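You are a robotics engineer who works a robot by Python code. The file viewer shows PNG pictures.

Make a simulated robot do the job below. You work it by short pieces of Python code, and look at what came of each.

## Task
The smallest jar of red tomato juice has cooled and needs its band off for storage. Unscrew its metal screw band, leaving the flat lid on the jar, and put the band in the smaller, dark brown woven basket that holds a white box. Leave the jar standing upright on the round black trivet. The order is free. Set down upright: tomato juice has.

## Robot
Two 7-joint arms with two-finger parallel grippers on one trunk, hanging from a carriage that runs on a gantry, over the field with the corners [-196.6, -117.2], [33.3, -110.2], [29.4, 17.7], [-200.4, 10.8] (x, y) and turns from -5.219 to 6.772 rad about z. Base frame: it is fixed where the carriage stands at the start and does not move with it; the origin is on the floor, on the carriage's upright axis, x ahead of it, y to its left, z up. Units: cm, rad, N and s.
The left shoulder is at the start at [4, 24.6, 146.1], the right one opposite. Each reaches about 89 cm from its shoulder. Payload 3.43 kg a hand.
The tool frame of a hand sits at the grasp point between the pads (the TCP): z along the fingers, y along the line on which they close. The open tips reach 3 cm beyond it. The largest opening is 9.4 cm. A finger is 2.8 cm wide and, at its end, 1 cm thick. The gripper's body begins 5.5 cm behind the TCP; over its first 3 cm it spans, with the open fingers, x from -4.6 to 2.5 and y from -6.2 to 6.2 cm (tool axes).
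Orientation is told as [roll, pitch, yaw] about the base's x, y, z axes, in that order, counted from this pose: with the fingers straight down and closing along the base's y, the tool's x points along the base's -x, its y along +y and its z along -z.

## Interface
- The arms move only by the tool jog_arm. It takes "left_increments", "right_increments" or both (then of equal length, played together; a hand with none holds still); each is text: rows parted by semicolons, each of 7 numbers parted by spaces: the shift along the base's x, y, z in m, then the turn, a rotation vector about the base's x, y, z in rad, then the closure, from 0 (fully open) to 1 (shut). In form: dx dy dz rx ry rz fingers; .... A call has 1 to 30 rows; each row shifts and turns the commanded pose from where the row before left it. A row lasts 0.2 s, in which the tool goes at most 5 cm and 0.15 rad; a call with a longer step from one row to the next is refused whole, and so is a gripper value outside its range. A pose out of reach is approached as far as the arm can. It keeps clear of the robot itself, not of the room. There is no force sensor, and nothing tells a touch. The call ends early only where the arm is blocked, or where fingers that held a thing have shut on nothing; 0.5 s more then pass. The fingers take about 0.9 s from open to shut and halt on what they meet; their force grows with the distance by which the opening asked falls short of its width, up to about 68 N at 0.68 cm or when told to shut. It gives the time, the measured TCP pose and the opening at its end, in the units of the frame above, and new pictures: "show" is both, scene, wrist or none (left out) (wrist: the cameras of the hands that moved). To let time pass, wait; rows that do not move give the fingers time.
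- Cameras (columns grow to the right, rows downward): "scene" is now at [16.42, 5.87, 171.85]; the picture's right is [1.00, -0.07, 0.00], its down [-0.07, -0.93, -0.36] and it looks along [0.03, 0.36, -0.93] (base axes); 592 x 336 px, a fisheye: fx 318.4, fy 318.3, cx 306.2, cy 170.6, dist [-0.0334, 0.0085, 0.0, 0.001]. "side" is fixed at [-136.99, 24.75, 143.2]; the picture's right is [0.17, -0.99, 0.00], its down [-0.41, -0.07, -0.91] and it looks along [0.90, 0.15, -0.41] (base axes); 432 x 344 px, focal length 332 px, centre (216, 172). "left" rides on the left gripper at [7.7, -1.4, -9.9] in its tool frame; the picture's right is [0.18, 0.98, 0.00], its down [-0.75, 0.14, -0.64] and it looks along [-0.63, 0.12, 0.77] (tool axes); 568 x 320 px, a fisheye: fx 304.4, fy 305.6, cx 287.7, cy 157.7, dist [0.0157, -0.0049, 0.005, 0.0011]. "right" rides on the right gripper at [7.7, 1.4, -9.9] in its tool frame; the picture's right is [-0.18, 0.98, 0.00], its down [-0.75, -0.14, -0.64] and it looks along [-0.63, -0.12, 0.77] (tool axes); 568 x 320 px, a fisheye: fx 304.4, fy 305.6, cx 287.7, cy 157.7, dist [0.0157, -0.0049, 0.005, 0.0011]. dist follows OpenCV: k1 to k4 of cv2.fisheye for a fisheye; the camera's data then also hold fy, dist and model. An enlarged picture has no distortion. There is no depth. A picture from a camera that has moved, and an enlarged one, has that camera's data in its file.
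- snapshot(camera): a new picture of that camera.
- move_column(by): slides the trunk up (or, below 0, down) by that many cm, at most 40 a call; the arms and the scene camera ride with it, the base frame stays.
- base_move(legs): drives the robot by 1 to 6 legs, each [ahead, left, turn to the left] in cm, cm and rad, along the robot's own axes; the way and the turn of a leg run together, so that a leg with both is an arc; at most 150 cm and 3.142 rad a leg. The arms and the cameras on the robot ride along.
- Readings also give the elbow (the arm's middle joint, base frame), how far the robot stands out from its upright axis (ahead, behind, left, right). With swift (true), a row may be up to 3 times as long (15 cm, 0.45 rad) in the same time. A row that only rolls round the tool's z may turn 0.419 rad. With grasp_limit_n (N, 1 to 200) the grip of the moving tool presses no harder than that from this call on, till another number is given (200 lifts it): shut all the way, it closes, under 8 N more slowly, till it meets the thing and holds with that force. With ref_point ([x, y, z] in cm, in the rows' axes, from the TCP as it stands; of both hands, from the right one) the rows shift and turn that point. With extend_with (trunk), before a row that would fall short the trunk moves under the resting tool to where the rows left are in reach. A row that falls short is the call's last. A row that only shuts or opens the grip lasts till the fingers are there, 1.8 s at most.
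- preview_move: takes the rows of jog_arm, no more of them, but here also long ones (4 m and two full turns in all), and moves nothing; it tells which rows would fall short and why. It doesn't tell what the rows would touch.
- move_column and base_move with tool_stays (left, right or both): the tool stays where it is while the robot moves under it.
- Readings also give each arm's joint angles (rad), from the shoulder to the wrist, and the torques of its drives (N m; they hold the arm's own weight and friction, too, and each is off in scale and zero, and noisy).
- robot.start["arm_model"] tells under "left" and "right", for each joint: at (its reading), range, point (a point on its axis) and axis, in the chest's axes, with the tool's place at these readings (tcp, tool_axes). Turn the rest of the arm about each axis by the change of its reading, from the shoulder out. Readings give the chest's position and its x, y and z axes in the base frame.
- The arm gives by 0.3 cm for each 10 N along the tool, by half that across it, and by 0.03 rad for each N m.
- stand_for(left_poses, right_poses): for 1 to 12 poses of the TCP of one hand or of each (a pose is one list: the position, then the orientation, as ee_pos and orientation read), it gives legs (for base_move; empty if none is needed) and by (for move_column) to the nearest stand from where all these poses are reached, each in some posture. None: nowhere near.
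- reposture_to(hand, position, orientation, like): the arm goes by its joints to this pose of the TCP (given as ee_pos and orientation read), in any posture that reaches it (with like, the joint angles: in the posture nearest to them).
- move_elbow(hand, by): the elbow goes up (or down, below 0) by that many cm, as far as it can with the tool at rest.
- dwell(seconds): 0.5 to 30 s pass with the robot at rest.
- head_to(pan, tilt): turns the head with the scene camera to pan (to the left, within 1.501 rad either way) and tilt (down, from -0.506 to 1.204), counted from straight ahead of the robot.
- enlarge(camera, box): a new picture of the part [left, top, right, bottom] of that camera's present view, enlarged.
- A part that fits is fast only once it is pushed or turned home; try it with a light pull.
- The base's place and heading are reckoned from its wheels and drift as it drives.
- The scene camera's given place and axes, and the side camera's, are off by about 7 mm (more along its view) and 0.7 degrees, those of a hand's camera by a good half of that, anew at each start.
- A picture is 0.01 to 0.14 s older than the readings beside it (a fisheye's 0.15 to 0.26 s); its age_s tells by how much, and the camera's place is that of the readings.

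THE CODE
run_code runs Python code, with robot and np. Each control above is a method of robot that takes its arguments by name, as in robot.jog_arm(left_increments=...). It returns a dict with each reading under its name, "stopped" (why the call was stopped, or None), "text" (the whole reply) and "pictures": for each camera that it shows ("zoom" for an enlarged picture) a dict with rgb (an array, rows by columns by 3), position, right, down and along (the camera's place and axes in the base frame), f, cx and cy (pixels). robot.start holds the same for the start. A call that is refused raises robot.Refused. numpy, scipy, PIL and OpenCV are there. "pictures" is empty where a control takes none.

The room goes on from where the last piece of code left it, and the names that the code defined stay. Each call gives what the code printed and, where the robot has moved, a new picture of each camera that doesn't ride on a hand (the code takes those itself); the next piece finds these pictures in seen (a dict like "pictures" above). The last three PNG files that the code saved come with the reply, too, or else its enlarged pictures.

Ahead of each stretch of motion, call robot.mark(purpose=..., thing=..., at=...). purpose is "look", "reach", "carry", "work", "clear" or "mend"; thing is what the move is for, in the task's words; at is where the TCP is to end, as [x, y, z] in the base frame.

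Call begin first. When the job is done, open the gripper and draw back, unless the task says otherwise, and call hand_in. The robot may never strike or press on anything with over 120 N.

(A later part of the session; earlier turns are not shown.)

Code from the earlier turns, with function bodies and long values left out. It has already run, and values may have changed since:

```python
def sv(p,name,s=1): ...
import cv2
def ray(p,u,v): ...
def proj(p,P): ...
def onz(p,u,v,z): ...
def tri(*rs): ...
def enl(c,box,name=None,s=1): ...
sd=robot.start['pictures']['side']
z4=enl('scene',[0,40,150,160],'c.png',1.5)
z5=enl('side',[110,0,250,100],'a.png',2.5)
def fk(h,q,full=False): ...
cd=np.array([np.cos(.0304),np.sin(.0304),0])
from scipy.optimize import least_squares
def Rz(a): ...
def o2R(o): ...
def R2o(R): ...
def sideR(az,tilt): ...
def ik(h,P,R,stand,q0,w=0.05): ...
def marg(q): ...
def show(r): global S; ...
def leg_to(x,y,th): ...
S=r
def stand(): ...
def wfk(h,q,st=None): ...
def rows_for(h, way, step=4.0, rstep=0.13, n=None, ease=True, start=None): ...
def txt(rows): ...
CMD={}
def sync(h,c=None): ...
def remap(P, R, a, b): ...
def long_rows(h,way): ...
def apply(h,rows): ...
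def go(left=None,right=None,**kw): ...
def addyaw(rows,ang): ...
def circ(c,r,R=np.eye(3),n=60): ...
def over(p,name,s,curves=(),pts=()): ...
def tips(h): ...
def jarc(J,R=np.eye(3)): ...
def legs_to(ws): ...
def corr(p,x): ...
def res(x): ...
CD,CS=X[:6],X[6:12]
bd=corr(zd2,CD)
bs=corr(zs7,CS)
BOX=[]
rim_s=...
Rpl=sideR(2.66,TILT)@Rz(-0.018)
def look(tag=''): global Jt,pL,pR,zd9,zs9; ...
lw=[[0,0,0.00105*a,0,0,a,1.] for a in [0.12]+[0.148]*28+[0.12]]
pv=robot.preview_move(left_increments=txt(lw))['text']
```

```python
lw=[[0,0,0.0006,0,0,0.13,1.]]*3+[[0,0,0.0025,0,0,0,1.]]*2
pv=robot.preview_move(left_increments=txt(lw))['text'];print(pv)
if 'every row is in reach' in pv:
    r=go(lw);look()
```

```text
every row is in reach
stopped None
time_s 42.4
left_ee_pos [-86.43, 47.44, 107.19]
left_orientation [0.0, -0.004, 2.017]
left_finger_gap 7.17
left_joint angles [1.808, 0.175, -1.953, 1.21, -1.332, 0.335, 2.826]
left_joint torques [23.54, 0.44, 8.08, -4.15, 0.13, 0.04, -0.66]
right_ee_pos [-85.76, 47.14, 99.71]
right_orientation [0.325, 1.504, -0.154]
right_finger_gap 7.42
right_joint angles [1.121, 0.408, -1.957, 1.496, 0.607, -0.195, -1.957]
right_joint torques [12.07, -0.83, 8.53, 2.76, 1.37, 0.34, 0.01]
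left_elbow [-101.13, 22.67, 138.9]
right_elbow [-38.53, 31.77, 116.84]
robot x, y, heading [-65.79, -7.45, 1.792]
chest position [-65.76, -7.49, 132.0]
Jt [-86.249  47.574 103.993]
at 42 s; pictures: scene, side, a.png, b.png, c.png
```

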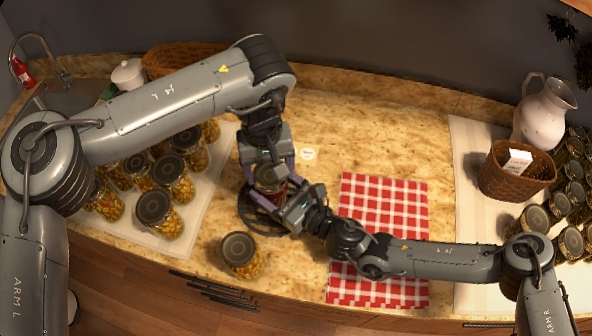

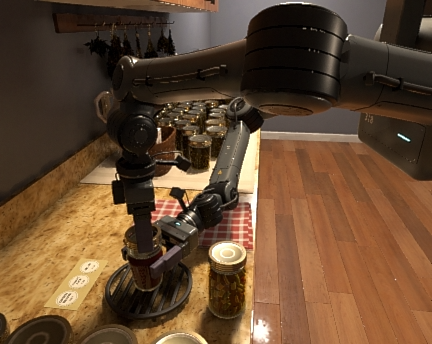

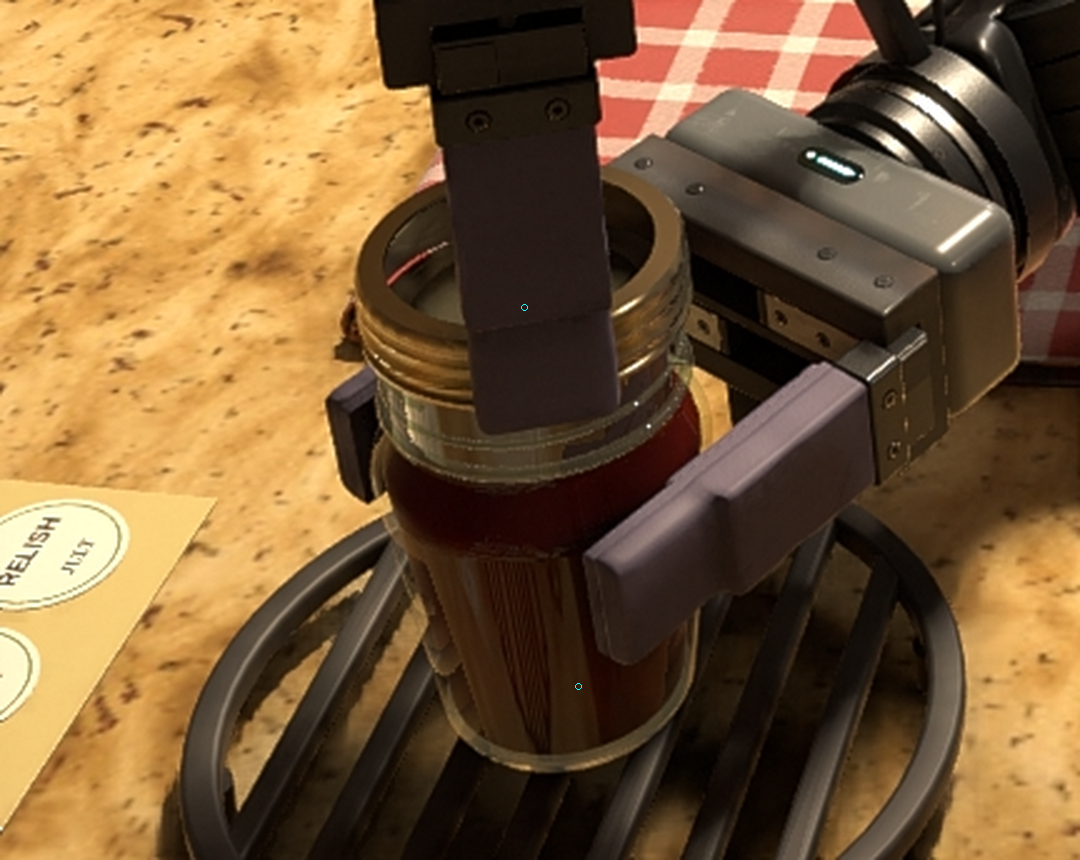

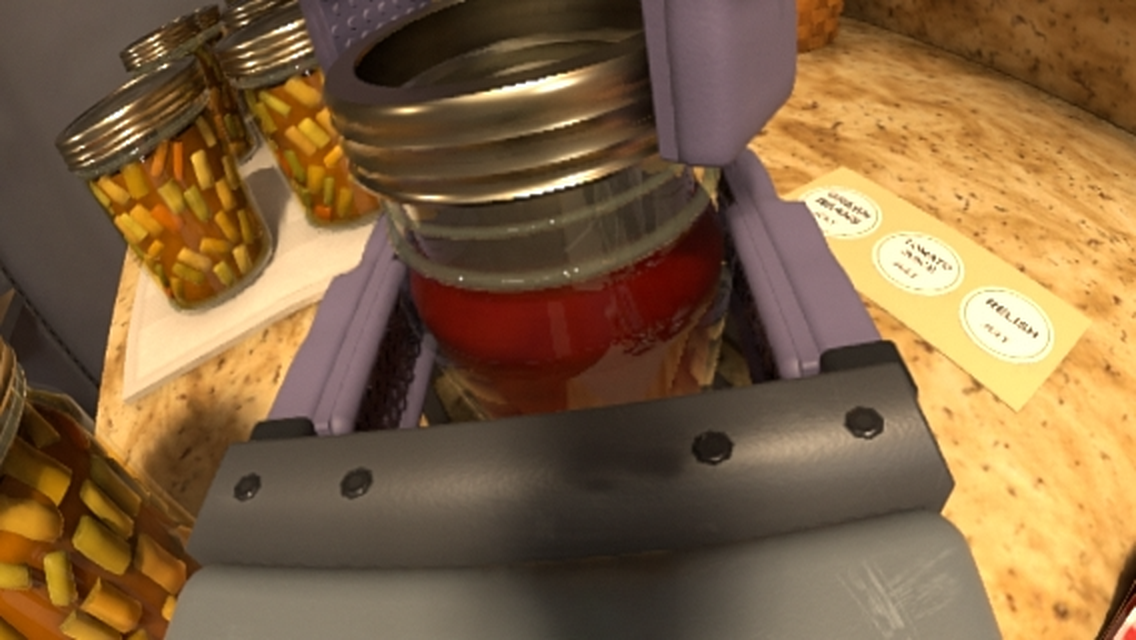

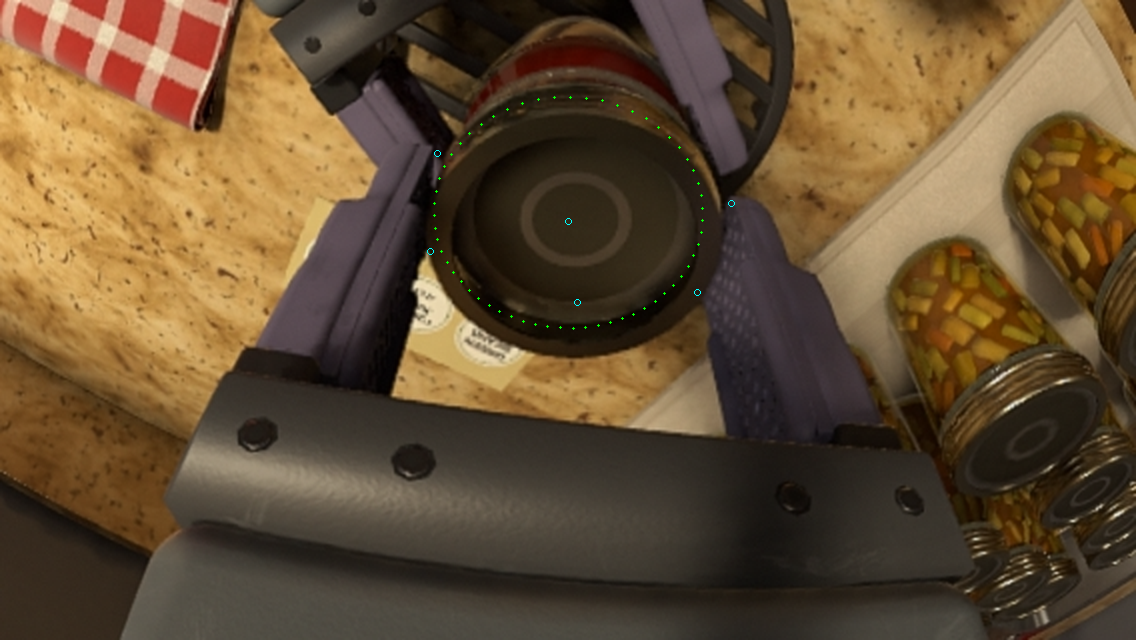

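```python
robot.mark(purpose='carry',thing='metal screw band',at=[-86.4,47.4,112.4])
lw=[[0,0,dz/100,0,0,0,1.] for dz in (0.6,1.2,1.5,1.2,0.7)]
rw=[[0,0,0,0,0,0,c] for c in (1,1,1,0.12,0)]
pv=robot.preview_move(left_increments=txt(lw),right_increments=txt(rw))['text'];print(pv)
if 'every row is in reach' in pv:
    r=go(lw,rw);look()
    zt=corr(enl('side',[80,0,230,120]),CD)
    _,_,pts=wfk('left',np.array(S['left_joint angles']));print(pts)
    over(zt,'b.png',2.5,[],[pts[4],pts[4]+[0,0,5],pts[4]+[0,0,8],pts[5]])
    zp=corr(enl('scene',[470,55,592,205]),CS);sv(zp,'c.png',1.8)
```

```text
every row is in reach
stopped None
time_s 44.6
left_ee_pos [-86.61, 47.37, 112.47]
left_orientation [0.002, -0.004, 2.015]
left_finger_gap 7.17
left_joint angles [1.95, 0.157, -2.039, 1.236, -1.312, 0.482, 2.848]
left_joint torques [22.78, 1.23, 7.76, -5.07, 0.23, -0.12, -0.47]
right_ee_pos [-85.71, 46.84, 99.49]
right_orientation [0.336, 1.493, -0.143]
right_finger_gap 9.4
right_joint angles [1.119, 0.408, -1.958, 1.501, 0.604, -0.202, -1.962]
right_joint torques [13.07, 0.18, 10.41, 2.5, 2.42, 0.37, -0.02]
left_elbow [-100.31, 21.84, 142.9]
right_elbow [-38.01, 32.04, 116.82]
robot x, y, heading [-65.79, -7.45, 1.792]
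chest position [-65.77, -7.52, 131.97]
Jt [-86.247  47.278 103.767]
[[ -83.546   -7.418  131.97 ]
 [ -90.668   -9.019  131.97 ]
 [ -94.263   -0.267  135.686]
 [-100.172   21.657  143.207]
 [ -84.072   44.619  138.241]
 [ -86.527   47.307  131.326]
 [ -86.538   47.321  125.826]]
at 45 s; pictures: scene, side, a.png, b.png, c.png
```

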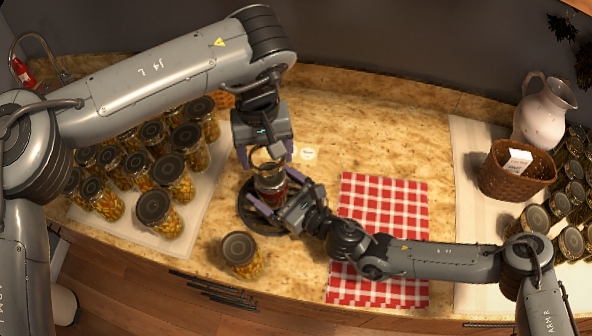

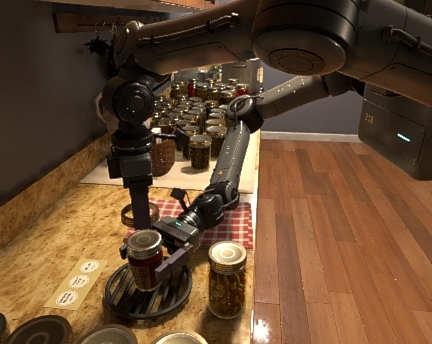

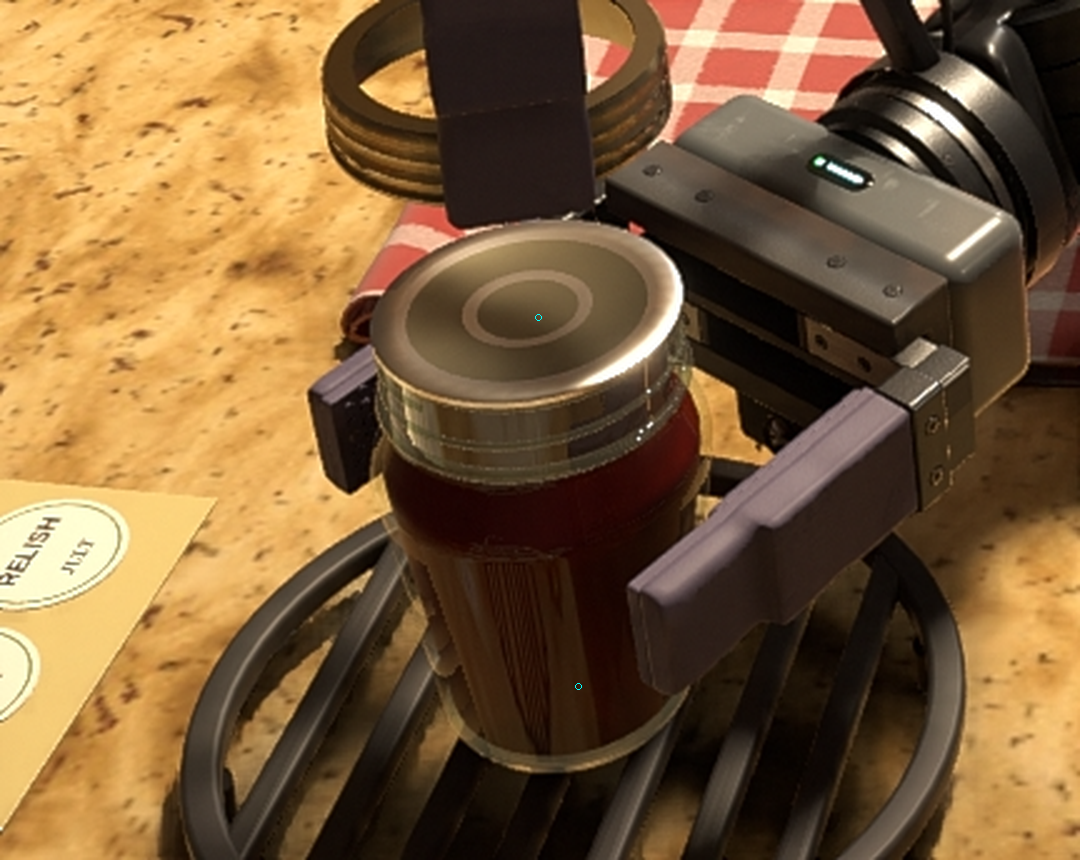

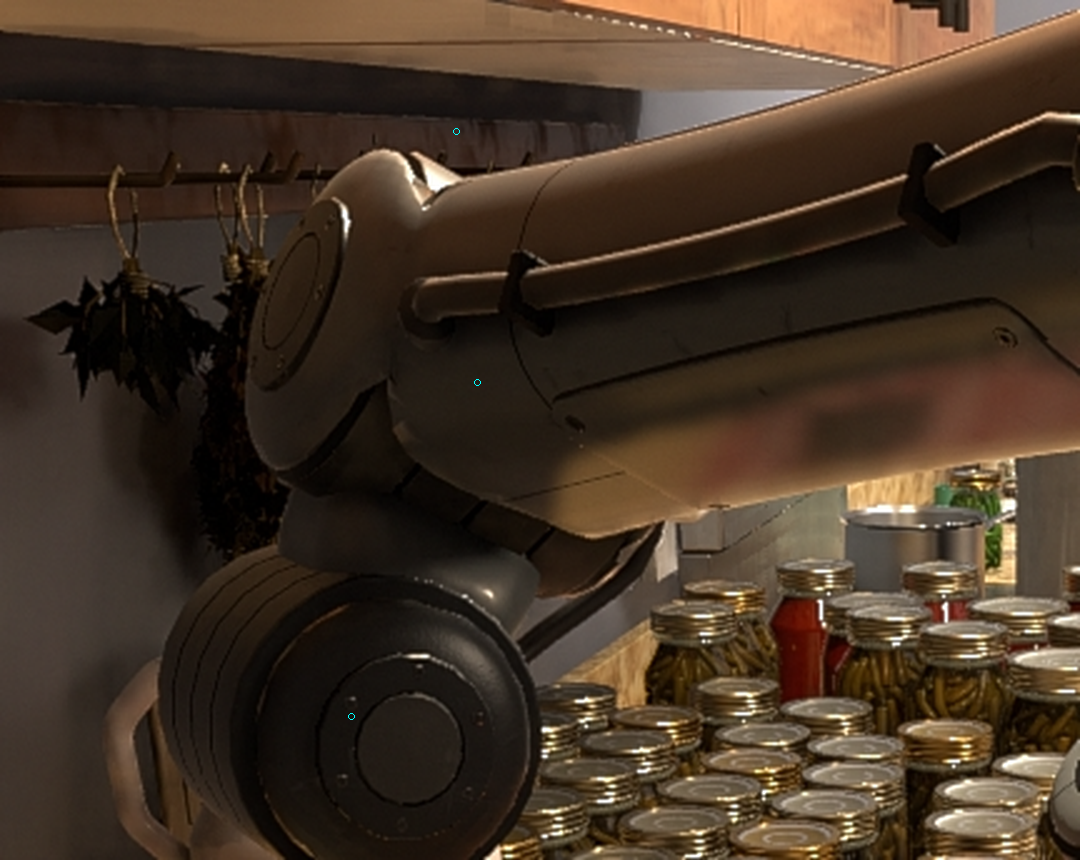

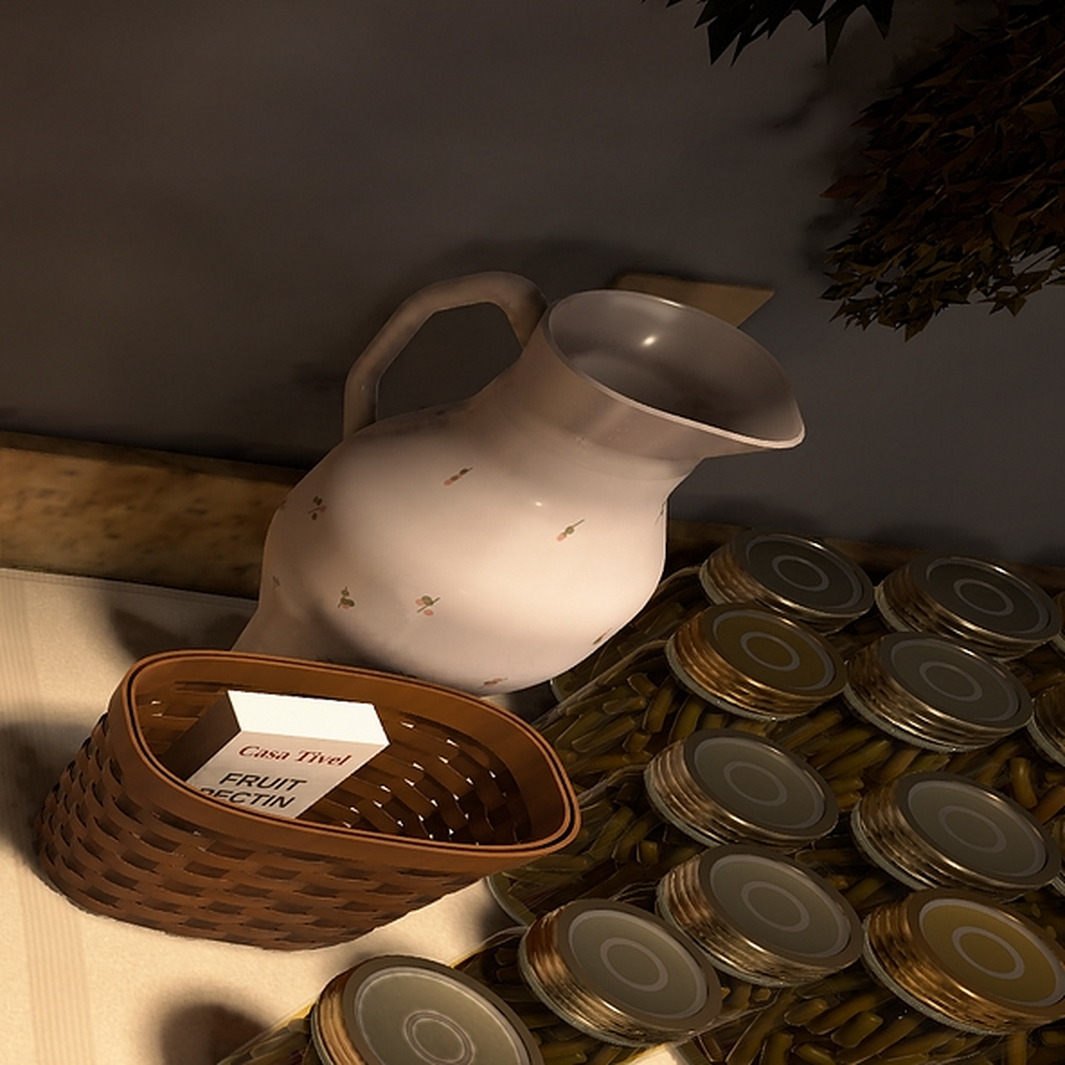

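```python
z5c=corr(z5,CD);sdc=corr(sd,CD)
print('spout',tri(ray(zp,802/1.8,437/1.8),ray(z5c,245/2.5,664/2.5)))
print('mouth',tri(ray(zp,662/1.8,357/1.8),ray(z5c,108/2.5,675/2.5)))
M=tri(ray(zp,662/1.8,357/1.8),ray(z5c,108/2.5,675/2.5))[0]
for p,uv in((bd,(344/2,125/2)),(sdc,(318/3,365/3))):
    o,d=ray(p,*uv);t=np.dot(M[:2]-o[:2],d[:2])/np.dot(d[:2],d[:2]);P=o+t*d;print('belly',P,np.linalg.norm(P[:2]-M[:2]))
o,d=ray(corr(z4,CS),100/1.5,33/1.5);n1=np.cross(d,cd)
for (u,v) in [(835,92),(400,10)]:
    o2,d2=ray(z5c,u/2.5,v/2.5);t=np.dot(o-o2,n1)/np.dot(d2,n1);print('cab',o2+t*d2)
rim_d=[(230,268),(255,222),(300,182),(350,153),(410,138),(480,138),(540,146),(568,172),(545,218),(500,260),(450,285),(370,295),(290,292)]
def se(P,x):
    q=(Rz(-x[2])@(P-[x[0],x[1],0]).T).T
    return ((np.abs(q[:,0]/x[3])**x[5]+np.abs(q[:,1]/x[4])**x[5])**(1/x[5])-1)*np.hypot(q[:,0],q[:,1])
def rb_(x):
    return se(np.array([onz(bs,u/1.8,v/1.8,x[6]) for u,v in rim_s]+[onz(bd,u/2,v/2,x[6]) for u,v in rim_d]),x)
s=least_squares(rb_,[-25,65.5,0.1,11,6,3,104.8]);BK=s.x;print('basket',BK,np.abs(s.fun).max())
print('foot',[onz(bs,u/1.8,v/1.8,91.9) for u,v in [(135,650),(200,700),(340,738),(480,750),(560,735)]])
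print('foot d',[onz(bd,u/2,v/2,91.9) for u,v in [(292,555),(330,573),(420,575),(500,540),(556,462)]])
for st in [(-47,8,1.0,132),(-44,8,1.1,132),(-40,7,1.2,132)]:
    q,e,pts=ik('left',[-20.5,65.8,105],o2R([0,0,0.1]),st,np.array(S['left_joint angles']));print(st,q,e,pts[3])
```

```text
spout (array([-14.422,  74.02 , 120.287]), [np.float64(0.10748021505358756), np.float64(0.10748021505354596)])
mouth (array([-18.146,  79.427, 120.086]), [np.float64(0.10900872448616038), np.float64(0.10900872448619515)])
belly [-15.177  71.771 105.382] 8.212290500424004
belly [-22.023  86.602 107.784] 8.154962012541475
cab [101.274  63.131 148.118]
cab [-29.725  59.008 148.179]
basket [-25.291  65.228   0.041  10.855   5.985   2.95  104.874] 0.2854317876847418
foot [array([-34.204,  62.466,  91.9  ]), array([-31.665,  60.486,  91.9  ]), array([-25.973,  59.905,  91.9  ]), array([-20.182,  60.65 ,  91.9  ]), array([-16.661,  62.194,  91.9  ])]
foot d [array([-33.043,  68.809,  91.9  ]), array([-34.482,  66.597,  91.9  ]), array([-34.05,  62.82,  91.9 ]), array([-30.125,  60.56 ,  91.9  ]), array([-21.49 ,  60.562,  91.9  ])]
(-47, 8, 1.0, 132) [ 1.913 -0.025 -2.459  1.046 -0.898  0.72   1.839] 0.000219544532672869 [-45.531  50.634 141.078]
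(-44, 8, 1.1, 132) [ 1.917 -0.097 -2.466  1.034 -0.87   0.742  1.816] 0.00023427150095935243 [-44.795  49.211 141.099]
(-40, 7, 1.2, 132) [ 1.922 -0.149 -2.492  1.017 -0.829  0.773  1.775] 0.0002520377932722144 [-43.453  47.026 141.085]
at 45 s; pictures: none, as the robot has not moved
```

```python
from scipy.optimize import minimize
def rimpts(x,shr,z=None,n=240):
    t=np.linspace(0,2*np.pi,n);a=x[3]-shr;b=x[4]-shr
    r=(np.abs(np.cos(t)/a)**x[5]+np.abs(np.sin(t)/b)**x[5])**(-1/x[5])
    return (Rz(x[2])@np.stack([r*np.cos(t),r*np.sin(t),0*t])).T+[x[0],x[1],x[6] if z is None else z]
inner=rimpts(BK,0.55)[:,:2].astype(np.float32);low=rimpts(BK,1.1)[:,:2].astype(np.float32);bx=np.array(BOX)[:,:2].astype(np.float32)
def clr(c,yaw,out,hw):
    P=np.array([[x,s*y] for s in(-1,1) for x,y in [(-hw,3.6),(hw,3.6),(-hw,out-0.25),(hw,out-0.25),(-hw+.25,out),(0,out),(hw-.25,out)]])@Rz(yaw)[:2,:2].T+c
    d=[cv2.pointPolygonTest(inner,tuple(map(float,p)),True) for p in P]+[-cv2.pointPolygonTest(bx,tuple(map(float,p)),True) for p in P]
    c=tuple(map(float,c))
    return min(d+[cv2.pointPolygonTest(low,c,True)-3.6,-cv2.pointPolygonTest(bx,c,True)-3.6])
for yaw in np.arange(-1.6,1.61,0.2):
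    o=[]
    for out,hw in((4.6,1.4),(5.1,1.55)):
        s=minimize(lambda c:-clr(c,yaw,out,hw),[-20.7,65.4],method='Nelder-Mead',options=dict(initial_simplex=[[-20.7,65.4],[-20.3,65.4],[-20.7,65.8]]));o+=[s.x,round(-s.fun,2)]
    print(round(yaw,1),*o)
```

```text
-1.6 [-19.976  65.424] 0.3 [-20.036  65.2  ] -0.13
-1.4 [-20.043  65.982] 0.32 [-20.094  65.955] -0.14
-1.2 [-20.016  65.847] 0.27 [-21.066  64.204] -0.08
-1.0 [-20.006  64.999] 0.46 [-20.61   64.785] 0.41
-0.8 [-20.473  65.227] 0.81 [-20.721  64.989] 0.6
-0.6 [-20.602  65.167] 0.76 [-21.042  65.18 ] 0.33
-0.4 [-20.788  65.305] 0.59 [-21.255  65.303] 0.13
-0.2 [-20.857  65.414] 0.53 [-21.33   65.396] 0.06
-0.0 [-20.879  65.423] 0.51 [-21.322  65.413] 0.07
0.2 [-20.844  65.369] 0.54 [-21.311  65.351] 0.07
0.4 [-20.842  65.473] 0.55 [-21.313  65.443] 0.08
0.6 [-20.724  65.604] 0.68 [-21.174  65.56 ] 0.23
0.8 [-20.603  65.646] 0.81 [-20.924  65.741] 0.5
1.0 [-20.165  65.718] 0.66 [-20.623  65.843] 0.62
1.2 [-20.054  65.997] 0.36 [-20.956  66.298] 0.2
1.4 [-20.038  66.091] 0.27 [-20.037  66.075] -0.25
1.6 [-19.971  65.361] 0.34 [-20.016  65.373] -0.12
at 45 s; pictures: none, as the robot has not moved
```

```python
sync('left',1.);CMD['right']=(np.array(S['right_ee_pos']),CMD['right'][1],0.)
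P0=CMD['right'][0];a=np.array([np.cos(2.66),np.sin(2.66),0]);st=stand()
Pend=Rz(st[2])@np.array([46,-14,0])+[st[0],st[1],113];print(Pend)
rw=rows_for('right',[(P0-4*a+[0,0,0.5],Rpl,0),(P0-9*a+[0,0,2.5],Rpl,0),(Pend,sideR(2.5,0.15),0)],step=3.0);n=len(rw)
lw=rows_for('left',[(CMD['left'][0]+[0,0,-0.2],o2R([0,0,st[2]-0.55]),1)],n=n)
pv=robot.preview_move(left_increments=txt(lw),right_increments=txt(rw))['text'];print(n,pv)
if 'every row is in reach' in pv:
    robot.mark(purpose='clear',thing='smallest jar of red tomato juice',at=Pend.tolist())
    r=go(lw,rw)
    lg=legs_to([(-16.8,4.3,1.5)]);print(lg)
    x,y,t=S['robot x, y, heading'];zc=S['chest position'][2]
    for i in range(1,41):
        d=Rz(t+lg[0][2]/80)@np.array([lg[0][0],lg[0][1],0])/40;x+=d[0];y+=d[1];t+=lg[0][2]/40
        if i%8==0:
            pl,_,al=wfk('left',np.array(S['left_joint angles']),(x,y,t,zc));pr,_,ar=wfk('right',np.array(S['right_joint angles']),(x,y,t,zc))
            print(np.array([x,y]),'L',pl,al[3],al[4],'R',pr,ar[4],ar[3])
```

```text
[-62.204  40.431 113.   ]
11 every row is in reach
stopped None
time_s 47.3
left_ee_pos [-86.64, 47.31, 112.33]
left_orientation [0.0, 0.004, 1.244]
left_finger_gap 7.17
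left_joint angles [2.018, 0.122, -2.176, 1.269, -1.178, 0.585, 2.147]
left_joint torques [22.44, 0.93, 6.85, -5.74, -0.01, -0.16, -0.46]
right_ee_pos [-62.35, 40.43, 112.91]
right_orientation [0.018, 1.416, -0.615]
right_finger_gap 9.4
right_joint angles [1.377, 1.258, -2.04, 2.363, 0.45, -0.326, -2.044]
right_joint torques [7.56, 3.31, 9.05, 4.04, 2.28, 0.71, -0.04]
left_elbow [-99.01, 21.24, 144.99]
right_elbow [-14.53, 20.96, 128.29]
robot x, y, heading [-65.79, -7.44, 1.792]
chest position [-65.67, -7.5, 132.13]
[[8.054646121963128, -49.91071794411502, -0.29200000000000004]]
[-56.3    -3.954] L [-73.736  52.119 112.31 ] [-87.878  26.706 145.203] [-71.298  48.661 137.84 ] R [-49.992  43.686 112.944] [-28.362  28.627 115.863] [ -3.724  21.471 128.223]
[-46.623  -1.028] L [-60.756  55.967 112.31 ] [-76.357  31.422 145.203] [-58.525  52.372 137.84 ] R [-37.545  46.163 112.944] [-16.83   29.867 115.863] [  7.348  21.285 128.223]
[-36.791   1.328] L [-47.574  59.051 112.31 ] [-64.581  35.458 145.203] [-45.556  55.332 137.84 ] R [-24.974  47.908 112.944] [ -5.246  30.431 115.863] [ 18.39   20.453 128.223]
[-26.839   3.106] L [-34.234  61.36  112.31 ] [-52.589  38.8   145.203] [-32.437  57.53  137.84 ] R [-12.323  48.917 112.944] [  6.351  30.318 115.863] [ 29.364  18.978 128.223]
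[-16.8   4.3] L [-20.782  62.886 112.31 ] [-40.423  41.437 145.203] [-19.211  58.958 137.84 ] R [  0.365  49.186 112.944] [ 17.922  29.529 115.863] [ 40.234  16.865 128.223]
at 47 s; pictures: scene, side
```

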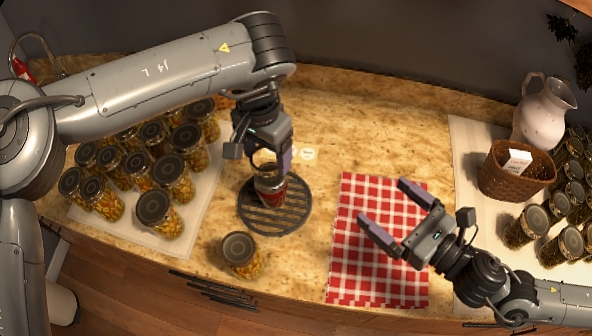

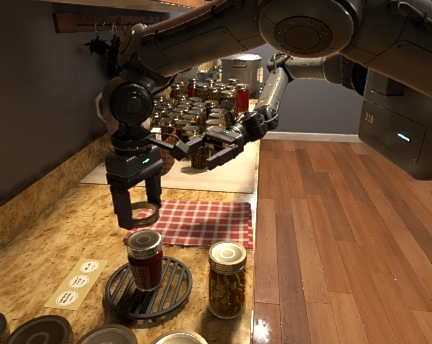

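```python
robot.mark(purpose='carry',thing='metal screw band',at=[-20.75,65.8,102.5])
r=robot.base_move(legs=lg);show(r)
pL=robot.snapshot(camera='left')['pictures']['left']
zl=enl('left',[130,0,450,220]);over(zl,'a.png',2,[rimpts(BK,0,n=80)],np.r_[BOX,tips('left')])
pS3=corr(robot.snapshot(camera='scene')['pictures']['scene'],CS)
u,v=proj(pS3,[-23,65,106])[0]
zs10=corr(enl('scene',[int(u-60),int(v-60),int(u+60),int(v+60)]),CS);over(zs10,'b.png',1.8,[rimpts(BK,0,n=80)],np.r_[BOX,tips('left')])
zd10=corr(enl('side',[115,80,215,160]),CD);over(zd10,'c.png',2.5,[rimpts(BK,0,n=80)],np.r_[BOX,tips('left')])
```

```text
stopped None
time_s 50.4
left_ee_pos [-22.3, 62.67, 112.29]
left_orientation [-0.002, 0.004, 0.955]
left_finger_gap 7.17
left_joint angles [2.016, 0.122, -2.175, 1.269, -1.178, 0.583, 2.149]
left_joint torques [23.27, 1.23, 6.37, -6.15, 0.04, -0.11, -0.61]
right_ee_pos [-1.13, 49.12, 112.95]
right_orientation [0.02, 1.417, -0.902]
right_finger_gap 9.4
right_joint angles [1.377, 1.257, -2.04, 2.363, 0.452, -0.326, -2.046]
right_joint torques [7.78, 3.38, 9.15, 4.44, 2.18, 0.64, 0.05]
left_elbow [-41.96, 41.2, 145.16]
right_elbow [38.7, 16.92, 128.17]
robot x, y, heading [-17.97, 3.92, 1.504]
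chest position [-18.25, 4.08, 132.2]
at 50 s; pictures: scene, side, a.png, b.png, c.png
```

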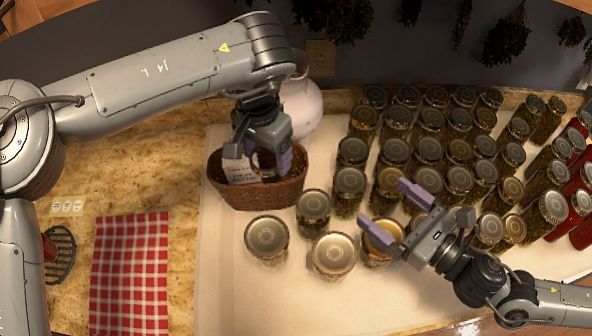

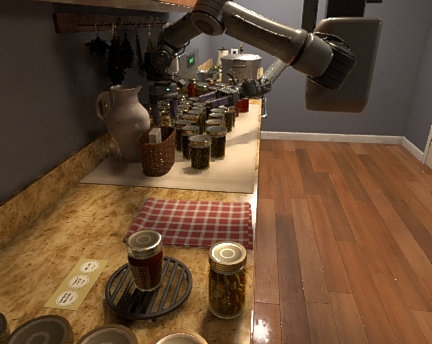

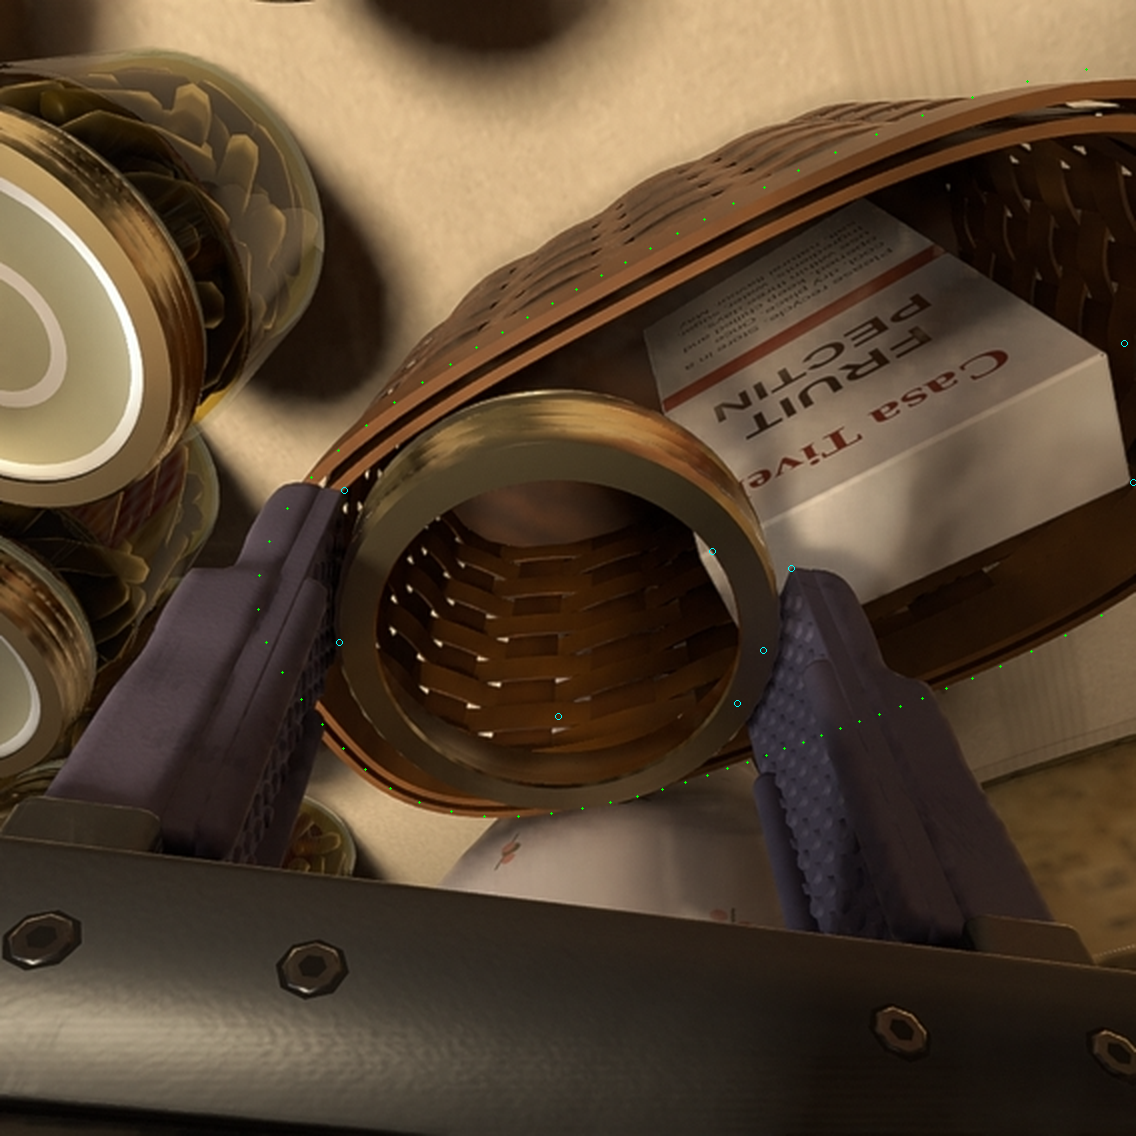

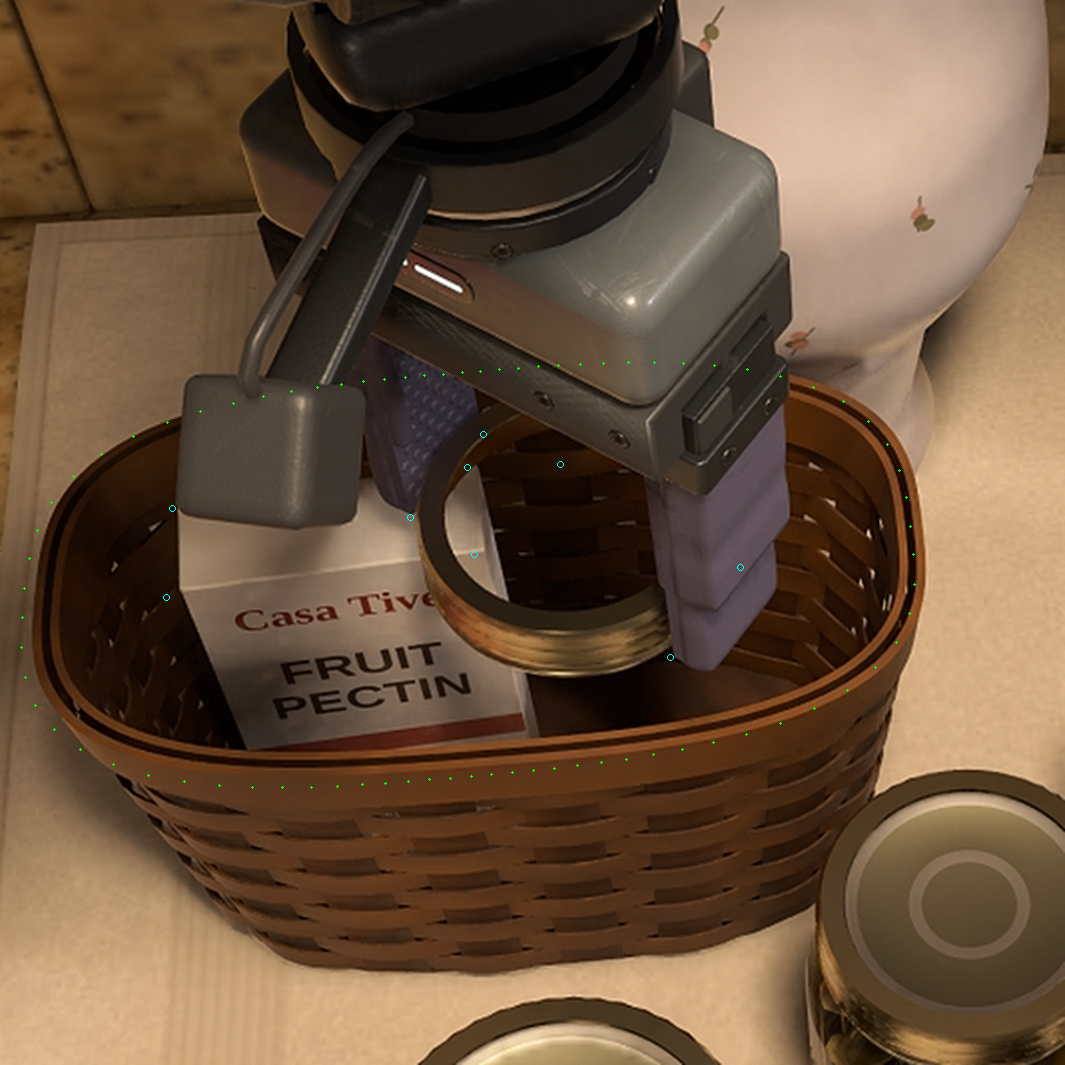

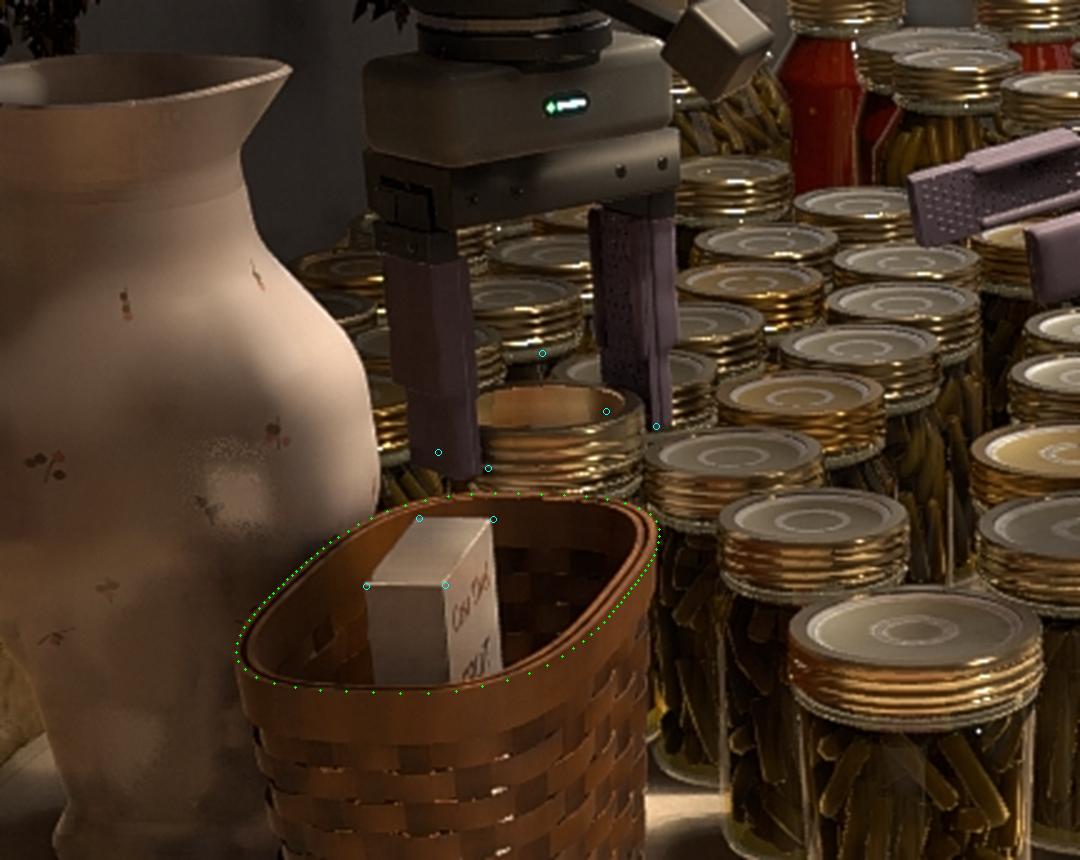

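```python
print('FL',tri(ray(zs10,183/1.8,589/1.8),ray(zl,1104/2,353/2)))
print('FR',tri(ray(zs10,497/1.8,549/1.8),ray(zl,695/2,547/2)))
in_s=[(62,620),(75,535),(120,475),(800,402),(860,430),(892,490),(898,570),(885,630),(840,672),(760,702),(620,729),(450,745),(300,751),(180,738),(100,700)]
out_s=[(34,620),(50,520),(110,450),(800,377),(880,415),(918,490),(925,580),(905,645),(850,693),(760,724),(620,751),(450,766),(300,772),(170,758)]
in_l=[(500,378),(650,293),(850,200),(1000,148),(1120,130)]
out_l=[(310,478),(400,405),(500,343),(650,260),(850,162),(1000,105),(1120,80),(330,745),(400,800),(470,817),(950,685),(1130,595)]
def rb2(x):
    xi=x.copy();xi[3:5]-=x[7]
    return np.r_[se(np.array([onz(zs10,u/1.8,v/1.8,x[6]) for u,v in out_s]+[onz(zl,u/2,v/2,x[6]) for u,v in out_l]),x),
                 se(np.array([onz(zs10,u/1.8,v/1.8,x[6]) for u,v in in_s]+[onz(zl,u/2,v/2,x[6]) for u,v in in_l]),xi)]
s=least_squares(rb2,np.r_[BK,0.6]);BK2=s.x;print(BK2,np.abs(s.fun).max())
zb=107.15
FL=onz(zl,1104/2,353/2,zb);BL=onz(zl,1130/2,484/2,zb);FR=onz(zs10,497/1.8,549/1.8,zb);print(FL,BL,FR,onz(zl,695/2,547/2,zb),onz(zs10,183/1.8,589/1.8,zb))
BOX2=np.array([BL,FL,FR,FR+BL-FL])
inner=rimpts(BK2,BK2[7])[:,:2].astype(np.float32);low=rimpts(BK2,1.1)[:,:2].astype(np.float32);bx=BOX2[:,:2].astype(np.float32)
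for yaw in np.arange(0.6,1.21,0.1):
    o=[]
    for out,hw in((4.6,1.4),(5.1,1.55)):
        s=minimize(lambda c:-clr(c,yaw,out,hw),[-20.5,65.8],method='Nelder-Mead',options=dict(initial_simplex=[[-20.5,65.8],[-20.1,65.8],[-20.5,66.2]]));o+=[s.x,round(-s.fun,2)]
    print(round(yaw,1),*o)
```

```text
FL (array([-31.411,  62.809, 107.995]), [np.float64(0.027430015924356933), np.float64(0.02743001592437913)])
FR (array([-24.482,  64.019, 106.935]), [np.float64(0.19887411668366264), np.float64(0.19887411668367727)])
[-24.942  65.119   0.029  10.731   5.752   3.051 105.189   0.578] 0.21693146529288254
[-31.734  63.21  107.15 ] [-32.018  65.768 107.15 ] [-24.353  64.071 107.15 ] [-24.612  63.718 107.15 ] [-31.668  63.404 107.15 ]
0.6 [-20.411  65.422] 0.47 [-20.866  65.385] 0.01
0.7 [-20.307  65.501] 0.58 [-20.743  65.458] 0.14
0.8 [-20.264  65.47 ] 0.62 [-20.599  65.552] 0.29
0.9 [-19.98   65.463] 0.58 [-20.416  65.664] 0.44
1.0 [-20.493  65.773] 0.35 [-20.307  65.671] 0.42
1.1 [-20.621  65.99 ] 0.14 [-20.47   65.914] 0.2
1.2 [-20.79   66.212] -0.06 [-20.675  66.162] -0.02
at 50 s; pictures: none, as the robot has not moved
```

```python
sync('left',1.)
T=np.array([-20.35,65.6,108.0]);Rb=o2R([0,0,0.88])
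lw=rows_for('left',[(T+[-0.2,-0.4,3.5],Rb,1),(T+[0,0,2],Rb,1),(T,Rb,1)],step=1.2)
pv=robot.preview_move(left_increments=txt(lw+[[0,0,-0.05,0,0,0,1]]))['text'];print(len(lw),pv)
def look2():
    global zl,zs10,zd10
    zl=enl('left',[130,0,450,220]);over(zl,'a.png',1.8,[rimpts(BK2,BK2[7],n=80)],np.r_[BOX2,tips('left')])
    u,v=proj(pS3,[-23,65,106])[0]
    zs10=corr(enl('scene',[int(u-60),int(v-60),int(u+60),int(v+60)]),CS);over(zs10,'b.png',1.8,[],np.r_[BOX2,tips('left')])
    zd10=corr(enl('side',[115,100,205,172]),CD);over(zd10,'c.png',2.5,[],np.r_[BOX,tips('left')])
if 'every row is in reach' in pv:
    r=go(lw);look2()
```

```text
7 every row is in reach
stopped None
time_s 52.2
left_ee_pos [-20.37, 65.64, 107.88]
left_orientation [0.001, -0.001, 0.882]
left_finger_gap 7.17
left_joint angles [1.906, -0.002, -2.246, 1.045, -1.131, 0.618, 2.021]
left_joint torques [23.48, 1.82, 6.51, -6.49, 0.25, -0.1, -0.6]
right_ee_pos [-1.1, 49.12, 112.94]
right_orientation [0.019, 1.419, -0.902]
right_finger_gap 9.4
right_joint angles [1.377, 1.257, -2.04, 2.363, 0.45, -0.326, -2.046]
right_joint torques [7.9, 3.24, 9.15, 4.13, 2.22, 0.65, 0.0]
left_elbow [-37.86, 42.32, 141.54]
right_elbow [38.7, 16.92, 128.17]
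robot x, y, heading [-17.92, 3.92, 1.504]
chest position [-18.23, 4.08, 132.2]
at 52 s; pictures: scene, side, a.png, b.png, c.png
```

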